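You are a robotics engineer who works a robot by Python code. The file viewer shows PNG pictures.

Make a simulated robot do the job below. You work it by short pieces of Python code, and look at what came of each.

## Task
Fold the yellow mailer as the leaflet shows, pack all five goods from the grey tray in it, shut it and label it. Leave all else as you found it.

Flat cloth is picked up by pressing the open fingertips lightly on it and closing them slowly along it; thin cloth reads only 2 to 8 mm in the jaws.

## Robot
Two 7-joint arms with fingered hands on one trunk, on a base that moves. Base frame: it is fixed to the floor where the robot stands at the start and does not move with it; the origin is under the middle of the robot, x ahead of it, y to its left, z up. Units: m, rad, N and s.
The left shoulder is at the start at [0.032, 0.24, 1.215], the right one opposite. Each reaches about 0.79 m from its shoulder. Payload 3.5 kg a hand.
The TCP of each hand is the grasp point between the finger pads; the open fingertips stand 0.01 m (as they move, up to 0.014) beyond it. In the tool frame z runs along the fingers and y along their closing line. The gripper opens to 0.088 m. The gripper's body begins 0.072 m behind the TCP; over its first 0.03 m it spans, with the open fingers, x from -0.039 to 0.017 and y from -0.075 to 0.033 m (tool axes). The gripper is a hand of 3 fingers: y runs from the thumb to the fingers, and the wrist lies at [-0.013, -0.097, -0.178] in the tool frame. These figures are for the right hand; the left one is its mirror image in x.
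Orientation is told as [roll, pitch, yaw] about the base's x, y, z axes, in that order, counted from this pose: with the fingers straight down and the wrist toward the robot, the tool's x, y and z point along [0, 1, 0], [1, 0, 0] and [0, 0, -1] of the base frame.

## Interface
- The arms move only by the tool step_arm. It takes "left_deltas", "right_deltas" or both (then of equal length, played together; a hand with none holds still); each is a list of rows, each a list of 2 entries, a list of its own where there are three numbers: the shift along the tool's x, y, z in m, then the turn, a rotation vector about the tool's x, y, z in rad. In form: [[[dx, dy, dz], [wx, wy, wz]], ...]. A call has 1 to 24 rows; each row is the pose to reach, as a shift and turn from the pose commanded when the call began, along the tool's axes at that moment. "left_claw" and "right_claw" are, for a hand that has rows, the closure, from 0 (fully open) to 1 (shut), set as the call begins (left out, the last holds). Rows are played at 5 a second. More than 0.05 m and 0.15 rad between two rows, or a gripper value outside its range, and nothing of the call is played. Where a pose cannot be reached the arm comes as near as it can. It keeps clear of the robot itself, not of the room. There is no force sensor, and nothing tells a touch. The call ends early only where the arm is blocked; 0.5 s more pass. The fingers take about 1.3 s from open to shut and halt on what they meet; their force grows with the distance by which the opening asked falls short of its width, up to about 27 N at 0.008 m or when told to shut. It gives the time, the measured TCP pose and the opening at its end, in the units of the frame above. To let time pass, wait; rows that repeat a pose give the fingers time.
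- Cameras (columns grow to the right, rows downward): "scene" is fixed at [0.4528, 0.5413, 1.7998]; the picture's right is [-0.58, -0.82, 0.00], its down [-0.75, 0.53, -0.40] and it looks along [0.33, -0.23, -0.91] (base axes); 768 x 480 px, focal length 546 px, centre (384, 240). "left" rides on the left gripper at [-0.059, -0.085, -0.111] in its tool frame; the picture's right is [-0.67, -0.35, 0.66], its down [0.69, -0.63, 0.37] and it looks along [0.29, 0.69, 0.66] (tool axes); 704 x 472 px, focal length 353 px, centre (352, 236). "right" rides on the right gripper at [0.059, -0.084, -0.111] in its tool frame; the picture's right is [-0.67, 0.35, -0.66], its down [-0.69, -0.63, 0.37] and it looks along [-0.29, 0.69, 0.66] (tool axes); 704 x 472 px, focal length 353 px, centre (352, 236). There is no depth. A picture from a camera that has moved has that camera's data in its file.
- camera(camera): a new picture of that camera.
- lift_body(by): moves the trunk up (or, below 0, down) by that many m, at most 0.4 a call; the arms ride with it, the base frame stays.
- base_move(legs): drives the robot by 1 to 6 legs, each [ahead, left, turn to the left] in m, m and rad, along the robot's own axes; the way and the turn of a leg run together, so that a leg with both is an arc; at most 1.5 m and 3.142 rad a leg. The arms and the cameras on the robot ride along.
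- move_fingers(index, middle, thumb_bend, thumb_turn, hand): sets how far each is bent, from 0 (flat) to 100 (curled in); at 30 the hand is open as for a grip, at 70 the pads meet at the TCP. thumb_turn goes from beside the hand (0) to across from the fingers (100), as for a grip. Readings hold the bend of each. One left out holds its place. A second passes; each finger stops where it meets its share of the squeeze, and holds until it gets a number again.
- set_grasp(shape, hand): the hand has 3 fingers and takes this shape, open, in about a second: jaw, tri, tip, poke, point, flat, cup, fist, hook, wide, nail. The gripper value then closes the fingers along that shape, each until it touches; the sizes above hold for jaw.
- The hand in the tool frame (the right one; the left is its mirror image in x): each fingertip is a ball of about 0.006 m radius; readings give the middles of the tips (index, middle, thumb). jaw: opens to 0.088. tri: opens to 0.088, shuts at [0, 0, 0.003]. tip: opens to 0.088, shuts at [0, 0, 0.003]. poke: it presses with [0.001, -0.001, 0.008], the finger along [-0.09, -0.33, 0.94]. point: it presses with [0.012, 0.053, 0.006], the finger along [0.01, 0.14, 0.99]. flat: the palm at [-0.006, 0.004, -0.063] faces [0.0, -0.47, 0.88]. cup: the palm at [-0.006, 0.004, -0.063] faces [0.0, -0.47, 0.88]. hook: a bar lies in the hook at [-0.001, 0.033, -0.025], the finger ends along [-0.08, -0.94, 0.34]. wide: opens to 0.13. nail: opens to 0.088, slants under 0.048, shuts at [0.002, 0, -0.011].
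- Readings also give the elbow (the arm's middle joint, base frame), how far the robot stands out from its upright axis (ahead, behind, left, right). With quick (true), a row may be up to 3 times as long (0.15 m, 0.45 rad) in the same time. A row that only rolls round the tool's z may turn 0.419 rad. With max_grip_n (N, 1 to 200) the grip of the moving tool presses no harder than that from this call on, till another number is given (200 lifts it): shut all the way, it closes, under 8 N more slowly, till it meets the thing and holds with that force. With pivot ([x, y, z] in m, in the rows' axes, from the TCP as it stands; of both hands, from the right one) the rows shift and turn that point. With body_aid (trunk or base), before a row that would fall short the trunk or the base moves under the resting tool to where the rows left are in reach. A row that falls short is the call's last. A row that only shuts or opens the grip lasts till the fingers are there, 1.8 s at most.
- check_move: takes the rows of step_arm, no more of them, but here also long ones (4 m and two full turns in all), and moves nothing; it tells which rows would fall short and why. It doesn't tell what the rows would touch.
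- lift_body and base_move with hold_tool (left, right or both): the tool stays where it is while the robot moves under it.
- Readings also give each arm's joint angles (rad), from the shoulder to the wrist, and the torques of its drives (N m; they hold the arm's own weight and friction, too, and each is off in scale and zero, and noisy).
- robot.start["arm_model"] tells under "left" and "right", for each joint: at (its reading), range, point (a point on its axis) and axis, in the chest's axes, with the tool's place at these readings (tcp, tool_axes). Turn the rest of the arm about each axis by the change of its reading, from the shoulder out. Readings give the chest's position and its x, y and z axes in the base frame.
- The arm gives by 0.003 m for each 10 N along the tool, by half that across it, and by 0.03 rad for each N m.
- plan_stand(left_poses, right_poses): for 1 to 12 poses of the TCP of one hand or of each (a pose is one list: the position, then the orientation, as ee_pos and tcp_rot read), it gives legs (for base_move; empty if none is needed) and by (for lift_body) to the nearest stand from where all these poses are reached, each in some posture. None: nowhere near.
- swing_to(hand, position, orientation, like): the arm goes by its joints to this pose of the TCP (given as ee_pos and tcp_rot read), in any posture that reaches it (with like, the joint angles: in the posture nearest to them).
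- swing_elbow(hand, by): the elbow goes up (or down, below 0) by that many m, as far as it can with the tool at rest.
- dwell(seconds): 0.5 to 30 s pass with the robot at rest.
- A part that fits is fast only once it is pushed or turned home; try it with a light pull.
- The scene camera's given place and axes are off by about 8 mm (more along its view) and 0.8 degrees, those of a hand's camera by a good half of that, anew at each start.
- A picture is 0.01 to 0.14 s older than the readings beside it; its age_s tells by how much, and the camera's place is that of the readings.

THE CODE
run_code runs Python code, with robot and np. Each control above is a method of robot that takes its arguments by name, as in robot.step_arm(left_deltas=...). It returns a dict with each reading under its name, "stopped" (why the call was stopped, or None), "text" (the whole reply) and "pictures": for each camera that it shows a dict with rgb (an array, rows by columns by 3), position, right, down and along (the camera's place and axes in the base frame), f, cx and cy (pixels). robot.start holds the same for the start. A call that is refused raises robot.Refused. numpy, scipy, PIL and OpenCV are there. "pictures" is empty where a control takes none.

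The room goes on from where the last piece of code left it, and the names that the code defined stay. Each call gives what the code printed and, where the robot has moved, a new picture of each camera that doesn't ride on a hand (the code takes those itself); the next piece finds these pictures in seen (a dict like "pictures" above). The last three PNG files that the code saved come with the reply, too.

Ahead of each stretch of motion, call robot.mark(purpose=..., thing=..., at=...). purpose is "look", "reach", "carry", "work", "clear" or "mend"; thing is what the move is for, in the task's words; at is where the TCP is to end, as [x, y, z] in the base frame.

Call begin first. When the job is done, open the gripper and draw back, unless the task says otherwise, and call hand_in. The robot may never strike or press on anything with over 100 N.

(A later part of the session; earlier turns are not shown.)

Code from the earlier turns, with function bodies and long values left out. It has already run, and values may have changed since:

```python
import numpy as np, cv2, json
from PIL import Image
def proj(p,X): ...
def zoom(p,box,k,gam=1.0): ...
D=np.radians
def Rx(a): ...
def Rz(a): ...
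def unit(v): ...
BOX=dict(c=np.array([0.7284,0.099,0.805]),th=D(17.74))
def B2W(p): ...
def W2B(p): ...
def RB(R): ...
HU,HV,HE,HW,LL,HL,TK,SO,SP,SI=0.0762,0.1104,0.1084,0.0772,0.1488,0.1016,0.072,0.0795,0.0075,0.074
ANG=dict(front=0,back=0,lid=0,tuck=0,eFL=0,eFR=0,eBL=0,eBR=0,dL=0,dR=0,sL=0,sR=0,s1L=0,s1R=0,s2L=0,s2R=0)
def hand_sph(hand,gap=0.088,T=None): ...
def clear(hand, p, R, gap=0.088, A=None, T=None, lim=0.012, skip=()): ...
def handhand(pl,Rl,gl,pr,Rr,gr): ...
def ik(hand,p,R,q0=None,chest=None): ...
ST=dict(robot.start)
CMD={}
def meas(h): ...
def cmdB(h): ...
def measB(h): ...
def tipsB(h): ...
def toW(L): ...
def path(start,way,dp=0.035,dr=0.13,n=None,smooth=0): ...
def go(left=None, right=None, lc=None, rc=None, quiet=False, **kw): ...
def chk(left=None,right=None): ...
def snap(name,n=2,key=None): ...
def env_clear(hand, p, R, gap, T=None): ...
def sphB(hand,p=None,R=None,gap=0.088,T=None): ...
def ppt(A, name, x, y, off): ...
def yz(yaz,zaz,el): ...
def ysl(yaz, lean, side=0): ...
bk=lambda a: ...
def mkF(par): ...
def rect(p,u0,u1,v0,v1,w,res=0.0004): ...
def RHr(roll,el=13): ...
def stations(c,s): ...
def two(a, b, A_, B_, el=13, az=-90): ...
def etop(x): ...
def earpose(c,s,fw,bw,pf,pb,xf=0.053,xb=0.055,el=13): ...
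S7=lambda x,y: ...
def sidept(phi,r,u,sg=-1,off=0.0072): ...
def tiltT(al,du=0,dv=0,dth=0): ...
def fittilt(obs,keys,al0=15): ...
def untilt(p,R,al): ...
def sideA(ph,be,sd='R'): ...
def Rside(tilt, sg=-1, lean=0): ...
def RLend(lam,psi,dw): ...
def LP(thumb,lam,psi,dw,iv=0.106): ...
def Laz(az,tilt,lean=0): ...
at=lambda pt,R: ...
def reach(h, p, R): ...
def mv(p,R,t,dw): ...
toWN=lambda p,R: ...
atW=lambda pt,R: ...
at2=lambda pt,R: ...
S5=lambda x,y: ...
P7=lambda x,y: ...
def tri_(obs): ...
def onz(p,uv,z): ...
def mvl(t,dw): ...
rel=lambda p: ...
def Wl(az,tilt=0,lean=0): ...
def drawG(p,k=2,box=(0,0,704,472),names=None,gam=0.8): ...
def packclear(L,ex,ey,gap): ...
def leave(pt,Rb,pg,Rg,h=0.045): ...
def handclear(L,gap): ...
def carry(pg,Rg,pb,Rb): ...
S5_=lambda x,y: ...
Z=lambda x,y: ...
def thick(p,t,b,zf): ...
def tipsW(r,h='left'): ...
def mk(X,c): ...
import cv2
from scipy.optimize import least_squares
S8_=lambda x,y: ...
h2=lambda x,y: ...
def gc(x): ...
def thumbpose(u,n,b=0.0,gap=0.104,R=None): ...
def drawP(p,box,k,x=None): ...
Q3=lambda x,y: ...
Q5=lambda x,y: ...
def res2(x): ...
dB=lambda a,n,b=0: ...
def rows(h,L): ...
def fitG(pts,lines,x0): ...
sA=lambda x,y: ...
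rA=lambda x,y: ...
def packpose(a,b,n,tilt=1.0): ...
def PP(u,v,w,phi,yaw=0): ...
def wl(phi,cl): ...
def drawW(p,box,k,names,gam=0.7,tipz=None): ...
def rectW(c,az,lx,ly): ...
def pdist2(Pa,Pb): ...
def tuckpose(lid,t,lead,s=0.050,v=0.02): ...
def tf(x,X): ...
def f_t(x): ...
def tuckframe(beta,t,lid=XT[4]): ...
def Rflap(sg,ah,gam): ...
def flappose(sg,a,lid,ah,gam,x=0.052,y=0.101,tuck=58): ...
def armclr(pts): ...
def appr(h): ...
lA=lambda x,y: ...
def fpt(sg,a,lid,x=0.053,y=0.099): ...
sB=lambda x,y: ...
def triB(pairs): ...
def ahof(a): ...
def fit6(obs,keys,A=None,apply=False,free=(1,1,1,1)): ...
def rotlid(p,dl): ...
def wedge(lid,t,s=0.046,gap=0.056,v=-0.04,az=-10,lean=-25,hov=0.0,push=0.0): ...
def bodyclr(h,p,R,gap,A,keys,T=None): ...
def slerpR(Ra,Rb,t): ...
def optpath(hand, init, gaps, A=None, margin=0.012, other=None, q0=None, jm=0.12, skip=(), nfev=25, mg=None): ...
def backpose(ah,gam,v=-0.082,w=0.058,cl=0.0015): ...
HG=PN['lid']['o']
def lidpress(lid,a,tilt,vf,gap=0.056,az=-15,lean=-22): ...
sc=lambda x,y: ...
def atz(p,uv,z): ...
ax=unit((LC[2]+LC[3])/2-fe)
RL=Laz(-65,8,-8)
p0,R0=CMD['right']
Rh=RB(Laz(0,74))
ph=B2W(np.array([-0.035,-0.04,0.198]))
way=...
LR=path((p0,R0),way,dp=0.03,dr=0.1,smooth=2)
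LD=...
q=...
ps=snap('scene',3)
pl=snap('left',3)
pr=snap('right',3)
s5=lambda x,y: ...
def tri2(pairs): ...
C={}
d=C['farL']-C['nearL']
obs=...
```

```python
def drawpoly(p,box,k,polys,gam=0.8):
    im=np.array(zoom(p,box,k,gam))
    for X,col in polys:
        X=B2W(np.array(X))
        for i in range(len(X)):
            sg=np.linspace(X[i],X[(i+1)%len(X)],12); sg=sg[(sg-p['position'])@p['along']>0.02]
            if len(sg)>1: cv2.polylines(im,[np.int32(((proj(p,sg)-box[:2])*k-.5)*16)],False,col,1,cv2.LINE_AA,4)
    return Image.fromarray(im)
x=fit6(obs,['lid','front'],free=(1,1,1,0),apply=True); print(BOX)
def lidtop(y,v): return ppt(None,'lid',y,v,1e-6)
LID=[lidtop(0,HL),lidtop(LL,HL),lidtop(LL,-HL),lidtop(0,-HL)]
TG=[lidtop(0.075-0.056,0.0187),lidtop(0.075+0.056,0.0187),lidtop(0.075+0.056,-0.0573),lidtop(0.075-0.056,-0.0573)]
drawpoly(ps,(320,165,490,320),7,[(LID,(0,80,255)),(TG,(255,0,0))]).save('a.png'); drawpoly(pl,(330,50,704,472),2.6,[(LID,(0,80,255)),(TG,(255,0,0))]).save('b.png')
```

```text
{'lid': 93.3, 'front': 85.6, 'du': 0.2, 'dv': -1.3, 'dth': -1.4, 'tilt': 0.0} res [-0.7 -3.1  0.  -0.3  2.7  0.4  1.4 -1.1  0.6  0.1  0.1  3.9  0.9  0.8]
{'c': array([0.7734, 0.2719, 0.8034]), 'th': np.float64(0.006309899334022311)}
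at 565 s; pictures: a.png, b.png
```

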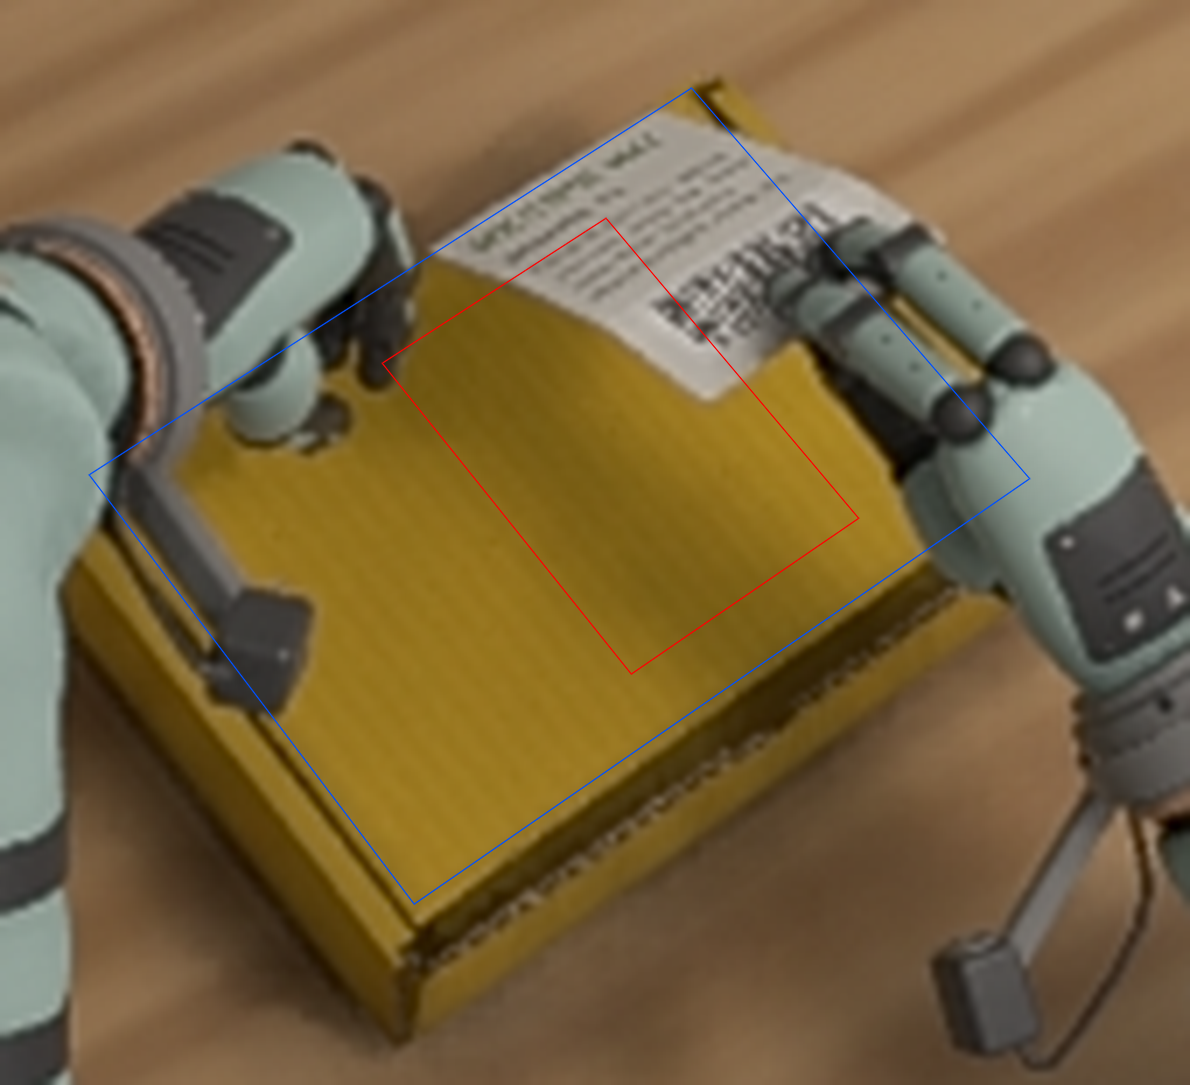

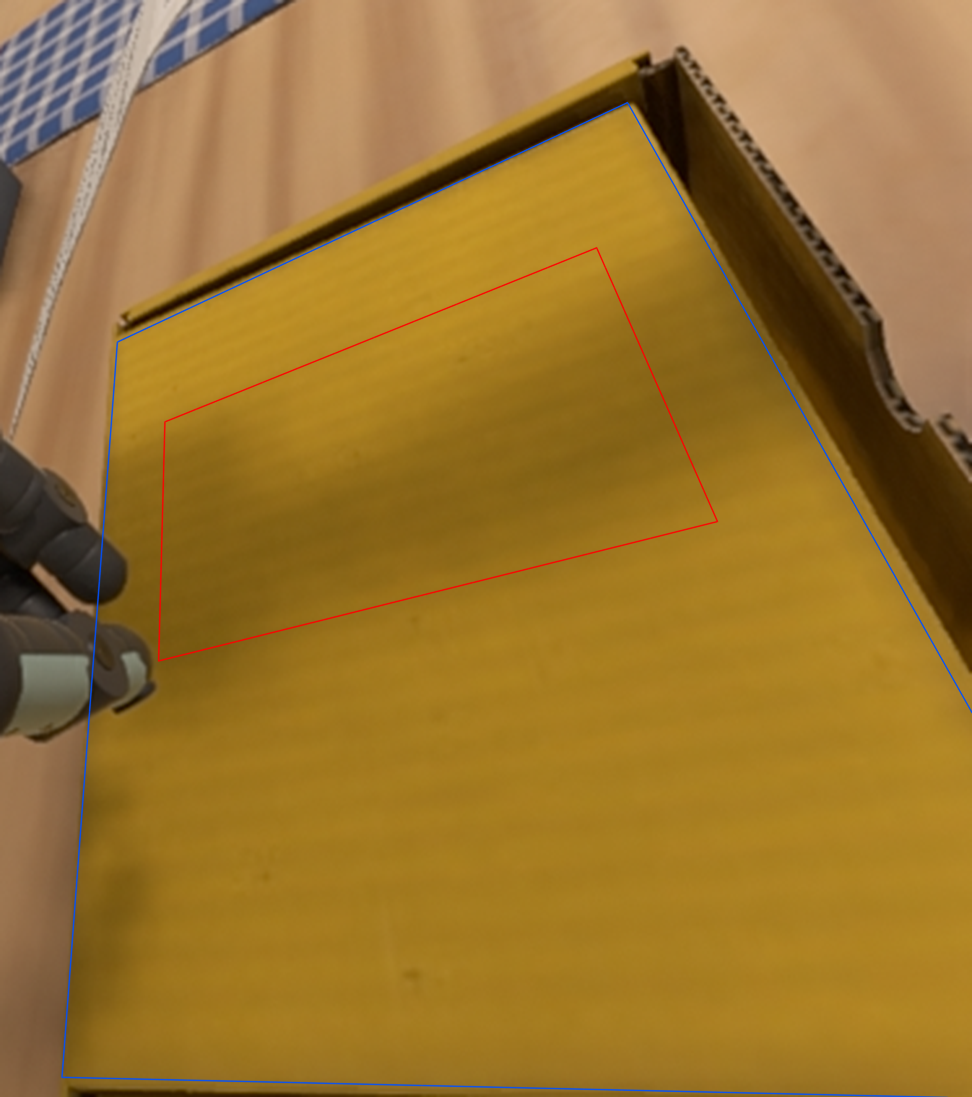

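```python
CW={k:None for k in C}
_old=dict(c=np.array([0.7731,0.2732,0.8034]),th=0.030594670680528346)
pm,Rm=meas('right')
CT={k:Rm.T@(_old['c']+Rz(_old['th'])@X-pm) for k,X in C.items()}
BOX.update(c=np.array([0.7725,0.2728,0.8034]),th=0.020); ANG['lid']=93.8
e_=unit(unit(CT['farL']-CT['farR'])+unit(CT['bendL']-CT['bendR'])); d_=unit(CT['farL']+CT['farR']-CT['bendL']-CT['bendR']); 
def Rlab(tilt,az=0):
    f=lambda x:(lambda R:[(R@e_)[0],(R@e_)[2]*3,(R@d_)[1]])(Rx(x[0])@Rz(x[1])@Laz(0,tilt))
    x=least_squares(f,[0,0]).x; return Rz(D(az))@Rx(x[0])@Rz(x[1])@Laz(0,tilt),np.degrees(x)
R1,x=Rlab(72); print(x)
fT=(CT['farL']+CT['farR'])/2; far=lidtop(0.0185,-0.0193); print(far)
p1=far+[0,0,0.012]-R1@fT; print(p1,{k:np.round(p1+R1@X,4) for k,X in CT.items()})
p0,R0=cmdB('right'); Lr=path((p0,R0),[(np.array([p1[0],p0[1]*0.55+p1[1]*0.45,0.165]),slerpR(R0,R1,0.6)),(p1,R1)],n=4)
n,P,r=hand_sph('left',0.004); XL,rL=sphB('left')
for p,R in Lr:
    seg=np.linspace(p+R@CT['farL'],p+R@CT['bendL'],12); print(p,(np.linalg.norm(seg[:,None]-XL[None],axis=2)-rL).min())
go(right=toW(Lr)); print(ST['right_fingertips'])
LID=[lidtop(0,HL),lidtop(LL,HL),lidtop(LL,-HL),lidtop(0,-HL)]
TG=[lidtop(0.075-0.057,0.0187),lidtop(0.075+0.057,0.0187),lidtop(0.075+0.057,-0.0573),lidtop(0.075-0.057,-0.0573)]
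def labpics():
    global ps,pl,pr
    ps=snap('scene',3); pl=snap('left',3); pr=snap('right',3); PP=[(LID,(0,80,255)),(TG,(255,0,0))]
    drawpoly(ps,(320,165,490,320),7,PP).save('a.png'); drawpoly(pl,(0,0,704,472),2,PP).save('b.png'); drawpoly(pr,(0,0,704,472),2,PP).save('c.png')
labpics()
```

```text
[-6.3786 -1.5408]
[ 0.062  -0.0193  0.0761]
[-0.0223 -0.0202  0.146 ] {'farL': array([0.062 , 0.0185, 0.0888]), 'farR': array([ 0.062 , -0.0571,  0.0873]), 'nearL': array([-0.0308,  0.0191,  0.1497]), 'bendL': array([0.0019, 0.0194, 0.1367]), 'bendR': array([ 0.0031, -0.0565,  0.1381])}
[-0.0293 -0.0364  0.1847] 0.019030668337758083
[-0.0246 -0.0328  0.1715] 0.02067238902536363
[-0.0223 -0.0274  0.1586] 0.020798404446847572
[-0.0223 -0.0202  0.146 ] 0.02287282461710065
t 566.5 ["right joints allow a turn about the tool's z of: [0.524, -4.189]"]
right B [-0.0212 -0.0219  0.1455] err mm [ 1.1 -1.7 -0.5] deg [-0.1  0.1 -0.3] gap 0.0 bend [71.0, 71.0, 69.0, 100.0] q [ 0.47  0.24 -0.78  1.98 -1.01 -1.04  1.47]
[[0.0055, 0.0037, 0.0014], [-0.0089, 0.0015, 0.003], [0.0008, -0.0064, 0.0021]]
at 566 s; pictures: scene, a.png, b.png, c.png
```

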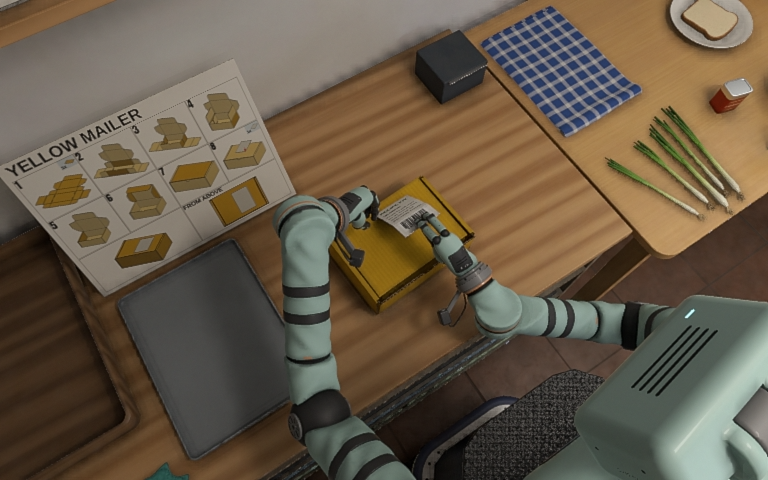

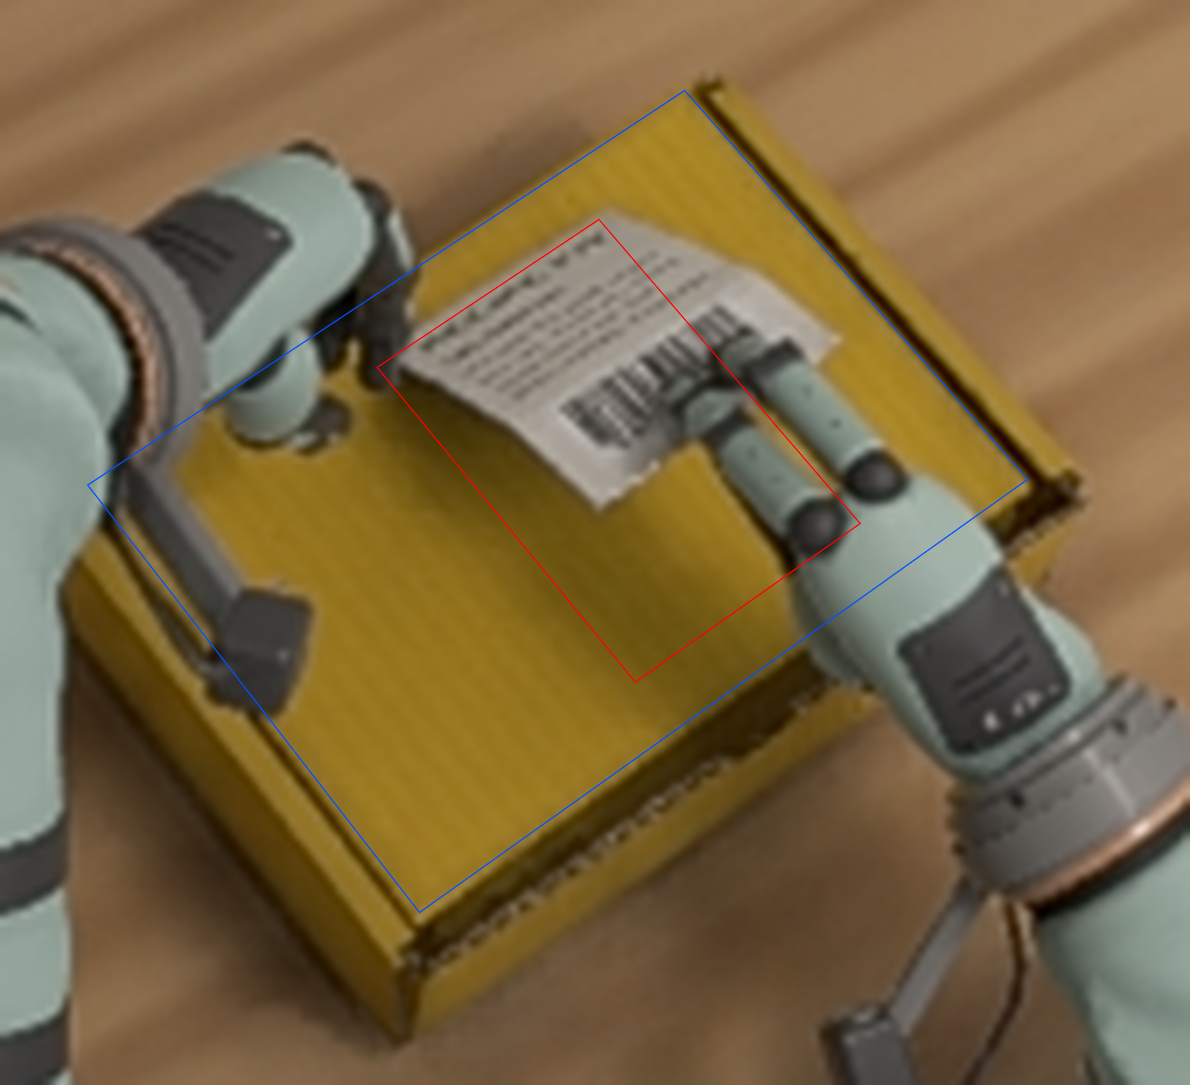

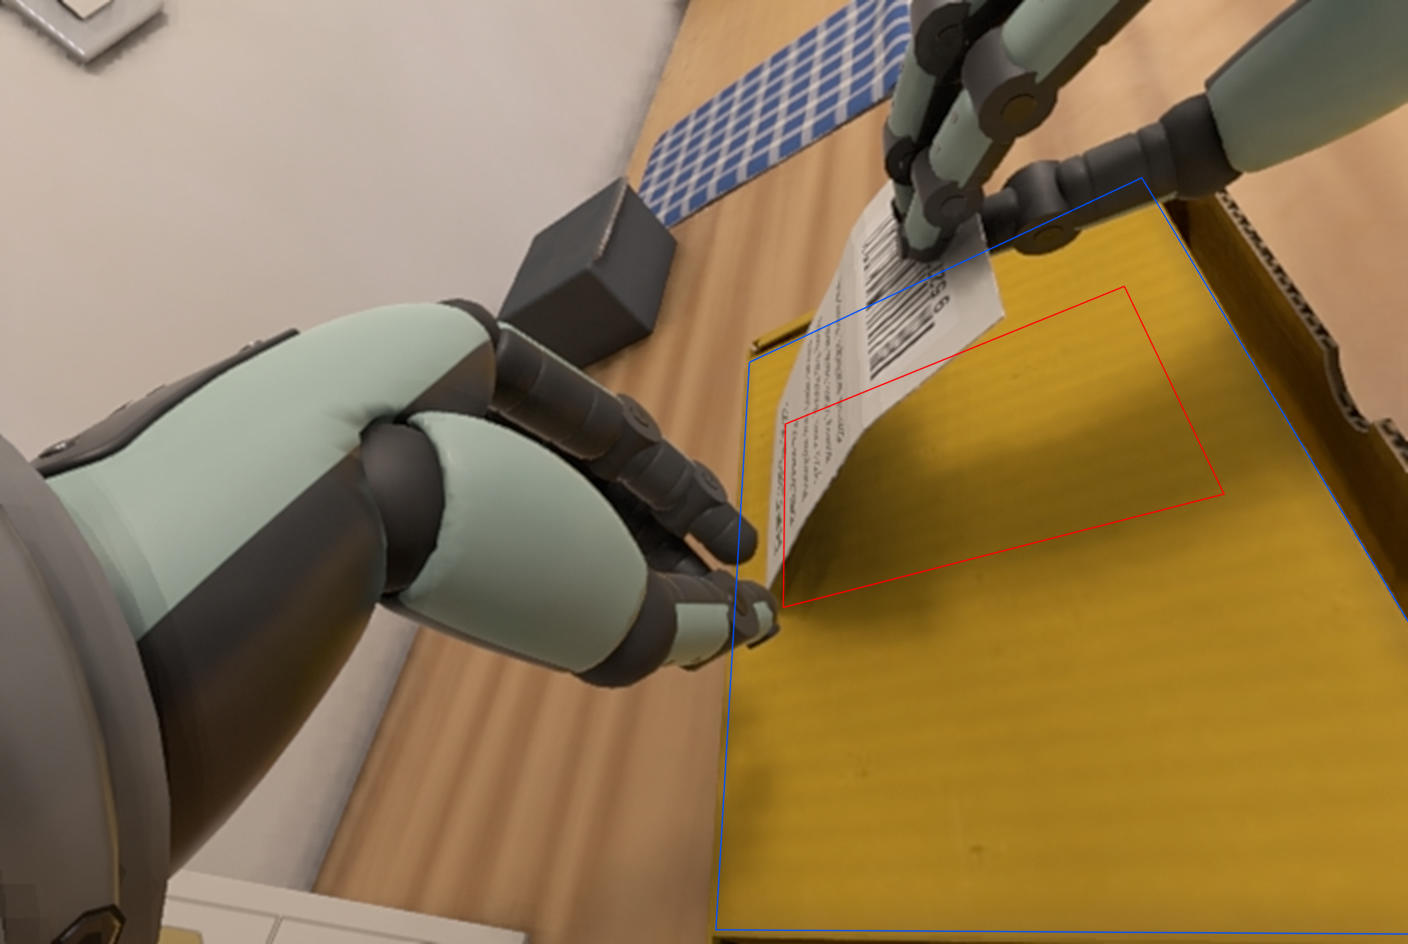

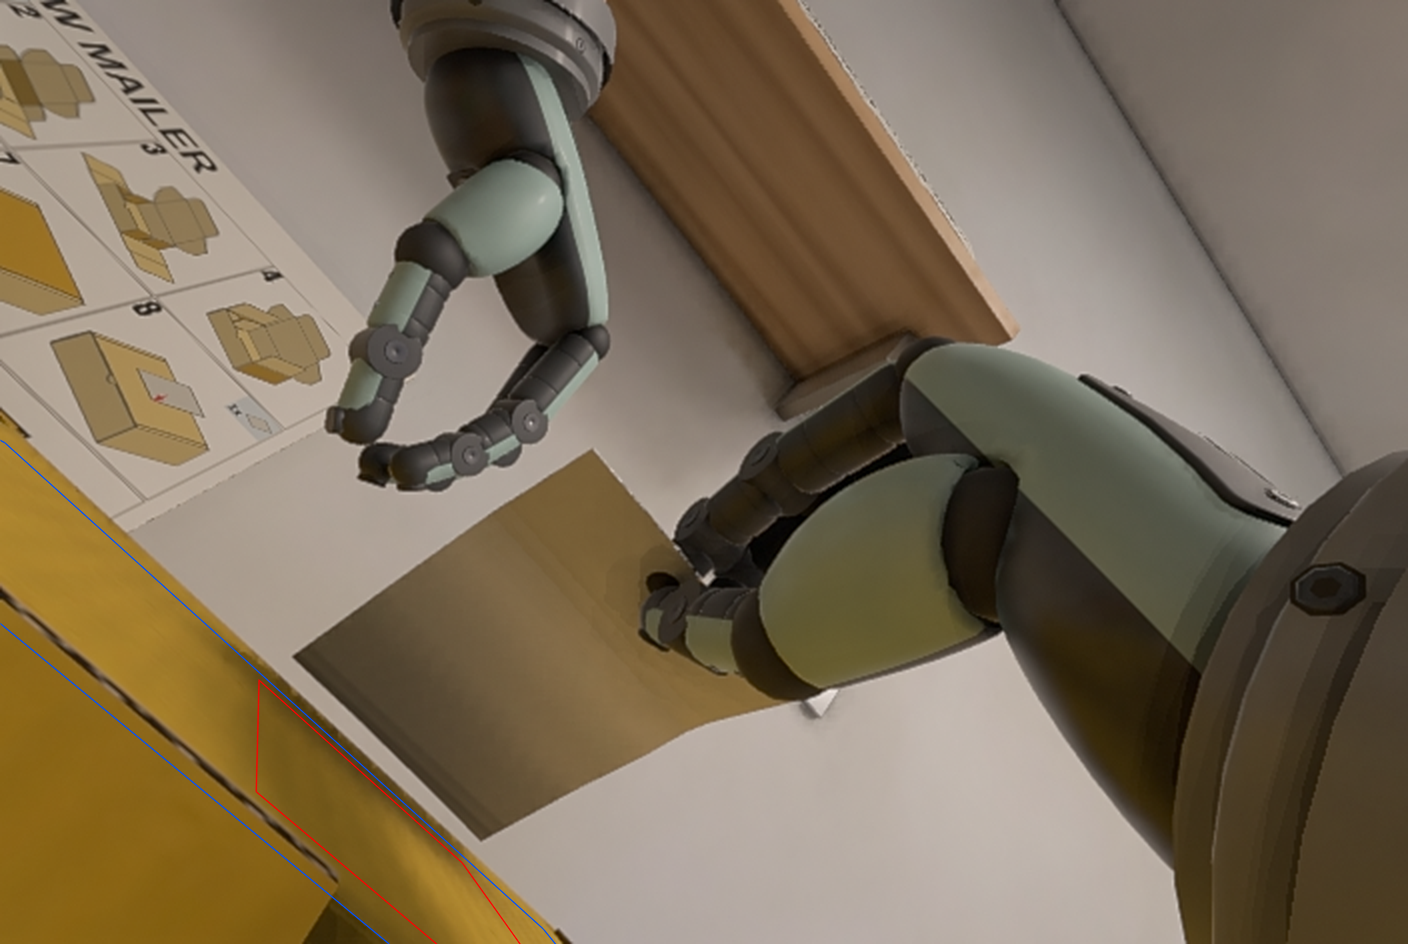

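```python
s7=lambda x,y:(320+x/7,165+y/7)
C={}
for nm,prs in (('farL',[(ps,s7(393,361)),(pr,h2(293,657))]),('farR',[(ps,s7(610,208)),(pr,h2(481,841))]),('nearL',[(ps,s7(600,513)),(pr,h2(593,450)),(pl,h2(1004,317))]),('bendL',[(ps,s7(503,421)),(pr,h2(497,507)),(pl,h2(866,430))])):
    C[nm],e=tri2(prs); print(nm,C[nm],e)
print(np.linalg.norm(C['farL']-C['bendL']),np.linalg.norm(C['nearL']-C['bendL']))
pm,Rm=measB('right'); T=tipsB('right'); print(pm,T)
bT=Rm.T@(C['bendL']+[0,-0.038,0]-pm); L2=np.linalg.norm(C['farL']-C['bendL']); far=lidtop(0.0185,-0.0193)
LD=[]
for tilt,ang in [(71,37),(68,30),(65,22.5),(62,15),(59,8),(57,3.5)]:
    R,_=Rlab(tilt); B=far+L2*np.array([-np.cos(D(ang)),0,np.sin(D(ang))]); p=B-R@bT+[-0.001,0.001,0]; LD.append((p,R))
    print(tilt,p,clear('right',p,R,0.0,T=ST['right_fingertips']),env_clear('right',B2W(p),RB(R),0.0),handhand(*measB('left'),0.004,p,R,0.0))
print(chk(right=toW(LD)))
```

```text
farL [0.0577 0.0176 0.0853] [array([-0.3,  0.2]), array([1.4, 0.7])]
farR [ 0.061  -0.0578  0.0834] [array([-0.7,  0.2]), array([2.2, 1.4])]
nearL [-0.0295  0.0182  0.1477] [array([-0.6, -1. ]), array([0.6, 0.5]), array([ 6.3, -0.2])]
bendL [0.0064 0.0188 0.1357] [array([0.3, 0.2]), array([-0.9, -0.3]), array([-1.5, -0.3])]
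0.07200971157226951 0.03785882762442134
[-0.0212 -0.0219  0.1455] [[-0.0186 -0.0161  0.1479]
 [-0.0182 -0.0308  0.147 ]
 [-0.0212 -0.0218  0.1387]]
71 [-0.024  -0.0211  0.1296] {} {} ('idx', 'idxT', 66)
68 [-0.0283 -0.0211  0.1237] {} {} ('idxT', 'idxT', 70)
65 [-0.0318 -0.0211  0.1167] {} {} ('idxT', 'idxT', 73)
62 [-0.0341 -0.0211  0.1091] {} {} ('idxT', 'idxT', 77)
59 [-0.035  -0.0211  0.1018] {} {} ('idxT', 'idxT', 79)
57 [-0.035  -0.0211  0.097 ] {'front': ('thu', 10), 'lid': ('thu', 9), 'tuck': ('thu', 10)} {} ('idxT', 'idx', 81)
every row is in reach
right fingertips at the last pose, as now bent (base frame): [[0.741, 0.256, 0.902], [0.742, 0.242, 0.902], [0.736, 0.251, 0.895]]
at 566 s; pictures: scene
```

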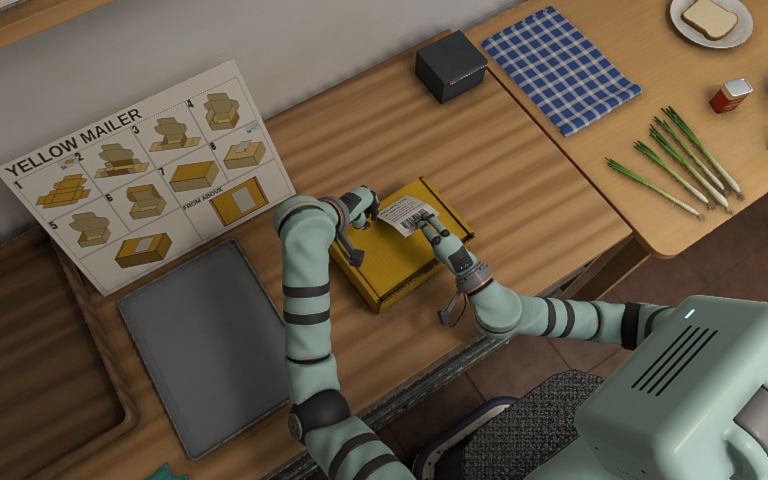

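```python
LD=[(p+[-0.0022*i/5,0,0],R) for i,(p,R) in enumerate(LD)]
go(right=toW(LD)); print(ST['right_fingertips'])
labpics()
```

```text
t 568.0 ["right joints allow a turn about the tool's z of: [0.524, -4.712]"]
right B [-0.0369 -0.0202  0.0967] err mm [ 0.3  0.9 -0.3] deg [0.1 0.1 0.3] gap 0.0 bend [71.0, 71.0, 69.0, 100.0] q [ 0.39  0.2  -0.76  2.04 -0.7  -1.12  1.24]
[[0.0055, 0.0037, 0.0014], [-0.0089, 0.0015, 0.003], [-0.0006, -0.0057, 0.0015]]
at 568 s; pictures: scene, a.png, b.png, c.png
```

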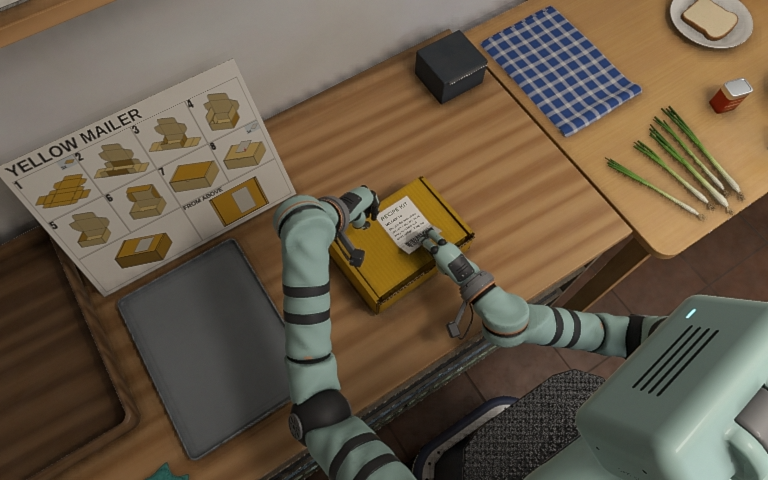

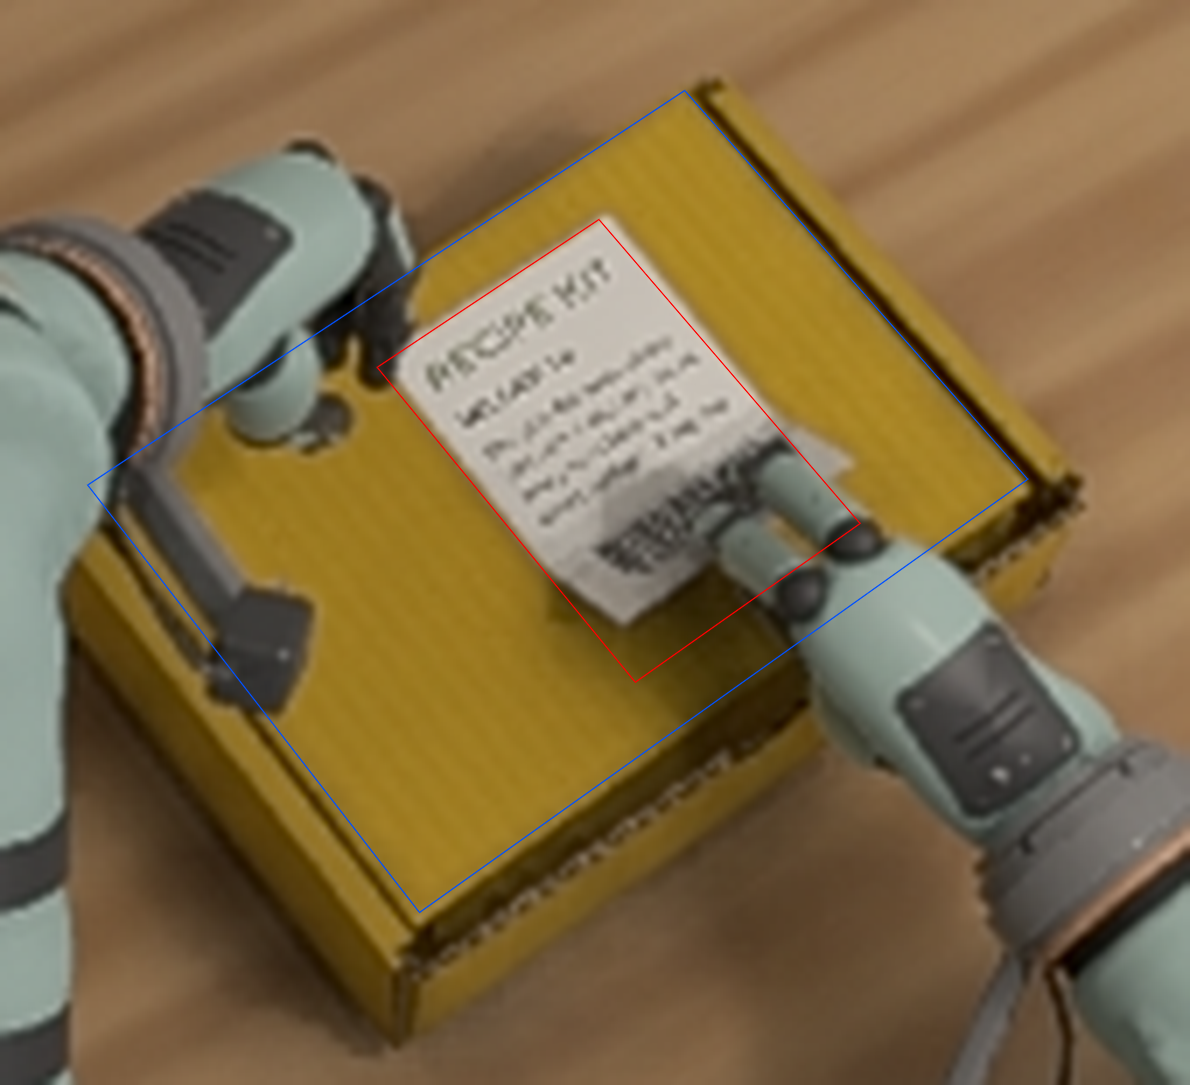

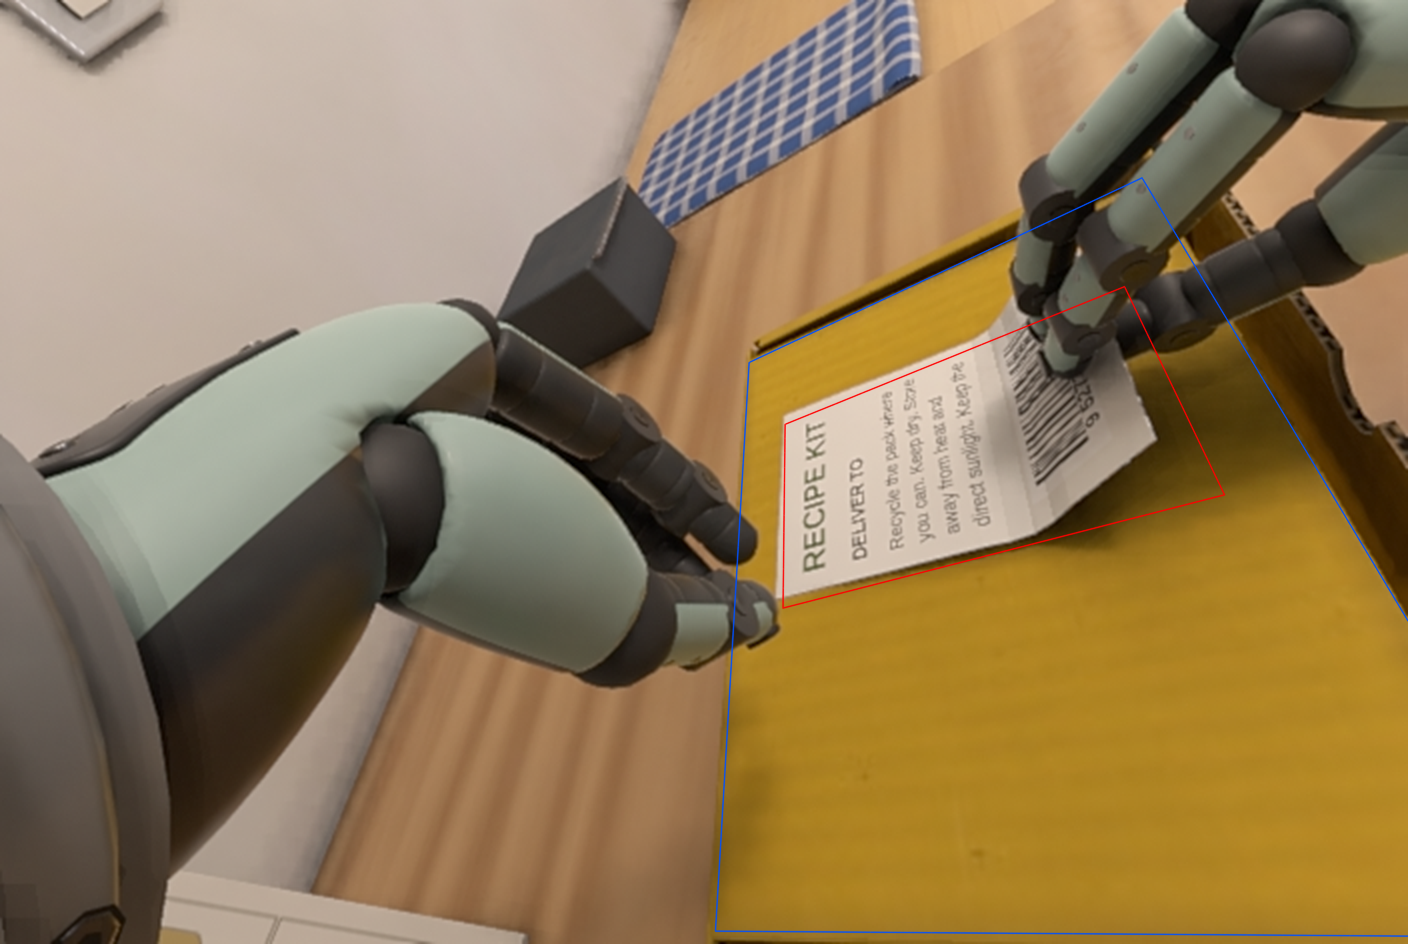

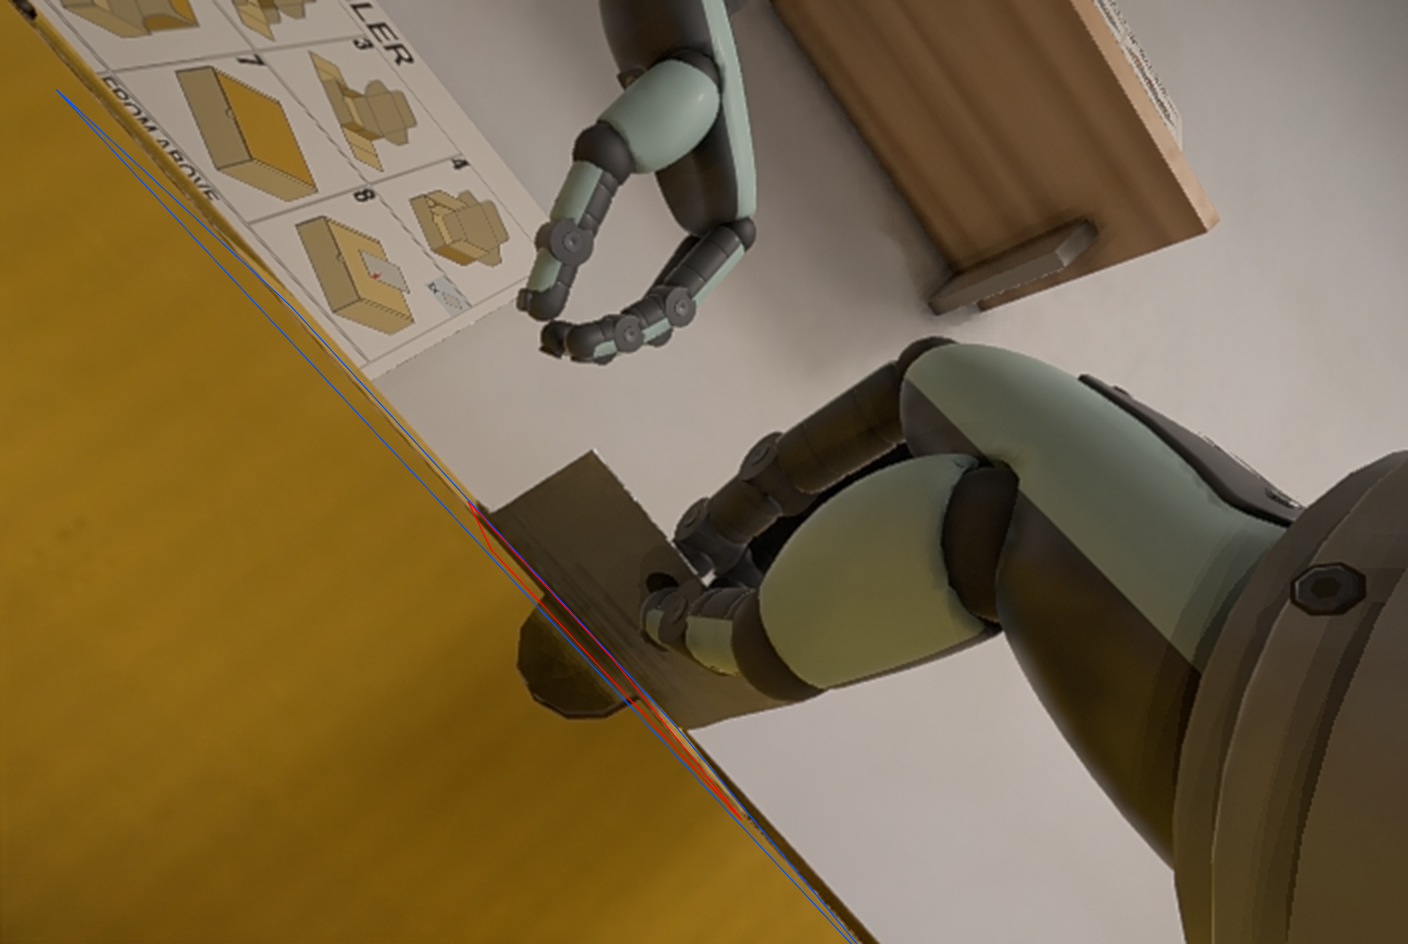

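```python
TL=np.array(ST['left_fingertips']); XL=TL@RL.T; print(XL)
def dab(u,h,v=-0.020):
    w=lidtop(HG[0]-u,0)[2]+0.0003
    return (np.array([u-XL[:,0].mean(),v-XL[:,1].mean(),w+0.006+h-XL[:,2].min()]),RL)
p0,R0=cmdB('left')
Ld=[((p0+dab(0.043,0.03)[0])/2+[0,0,0.002],RL),dab(0.043,0.022),dab(0.043,0.008),dab(0.043,0.001),dab(0.043,-0.0035)]
for p,R in Ld: print(p,handhand(p,R,0.004,*measB('right'),0.0))
robot.mark(purpose='work',thing='label on the lid',at=B2W(Ld[-1][0]).tolist())
tq0=np.array(ST['left_joint torques'])
go(toW(Ld)); print(ST['left_fingertips'],tipsB('left'),np.array(ST['left_joint torques'])-tq0)
labpics()
```

```text
[[-0.001  -0.0098 -0.0009]
 [ 0.0117 -0.005  -0.0041]
 [-0.0039  0.0082 -0.0042]]
[0.0405 0.014  0.1277] ('idxT', 'idxT', 66)
[ 0.0407 -0.0178  0.1084] ('thu', 'idxT', 55)
[ 0.0407 -0.0178  0.0944] ('thu', 'idxT', 52)
[ 0.0407 -0.0178  0.0874] ('thu', 'idxT', 52)
[ 0.0407 -0.0178  0.0829] ('thu', 'idxT', 52)
t 569.4 ["left joints allow a turn about the tool's z of: [0.873, -1.92]"]
left B [ 0.0412 -0.0152  0.0883] err mm [0.4 2.6 5.4] deg [-0.1 -0.4 -0.1] gap 0.004 bend [68.0, 68.0, 68.0, 100.0] q [ 1.07  0.23 -0.3   1.32  1.47 -1.64  0.12]
[[-0.0047, 0.0083, 0.0028], [0.0089, 0.0081, 0.0029], [0.001, -0.0075, 0.0025]] [[ 0.0402 -0.0251  0.0874]
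 [ 0.0525 -0.0195  0.0854]
 [ 0.0388 -0.0086  0.0846]] [-7.21 -1.83 -4.13 -3.46 -0.62 -1.41 -0.05]
at 569 s; pictures: scene, a.png, b.png, c.png
```

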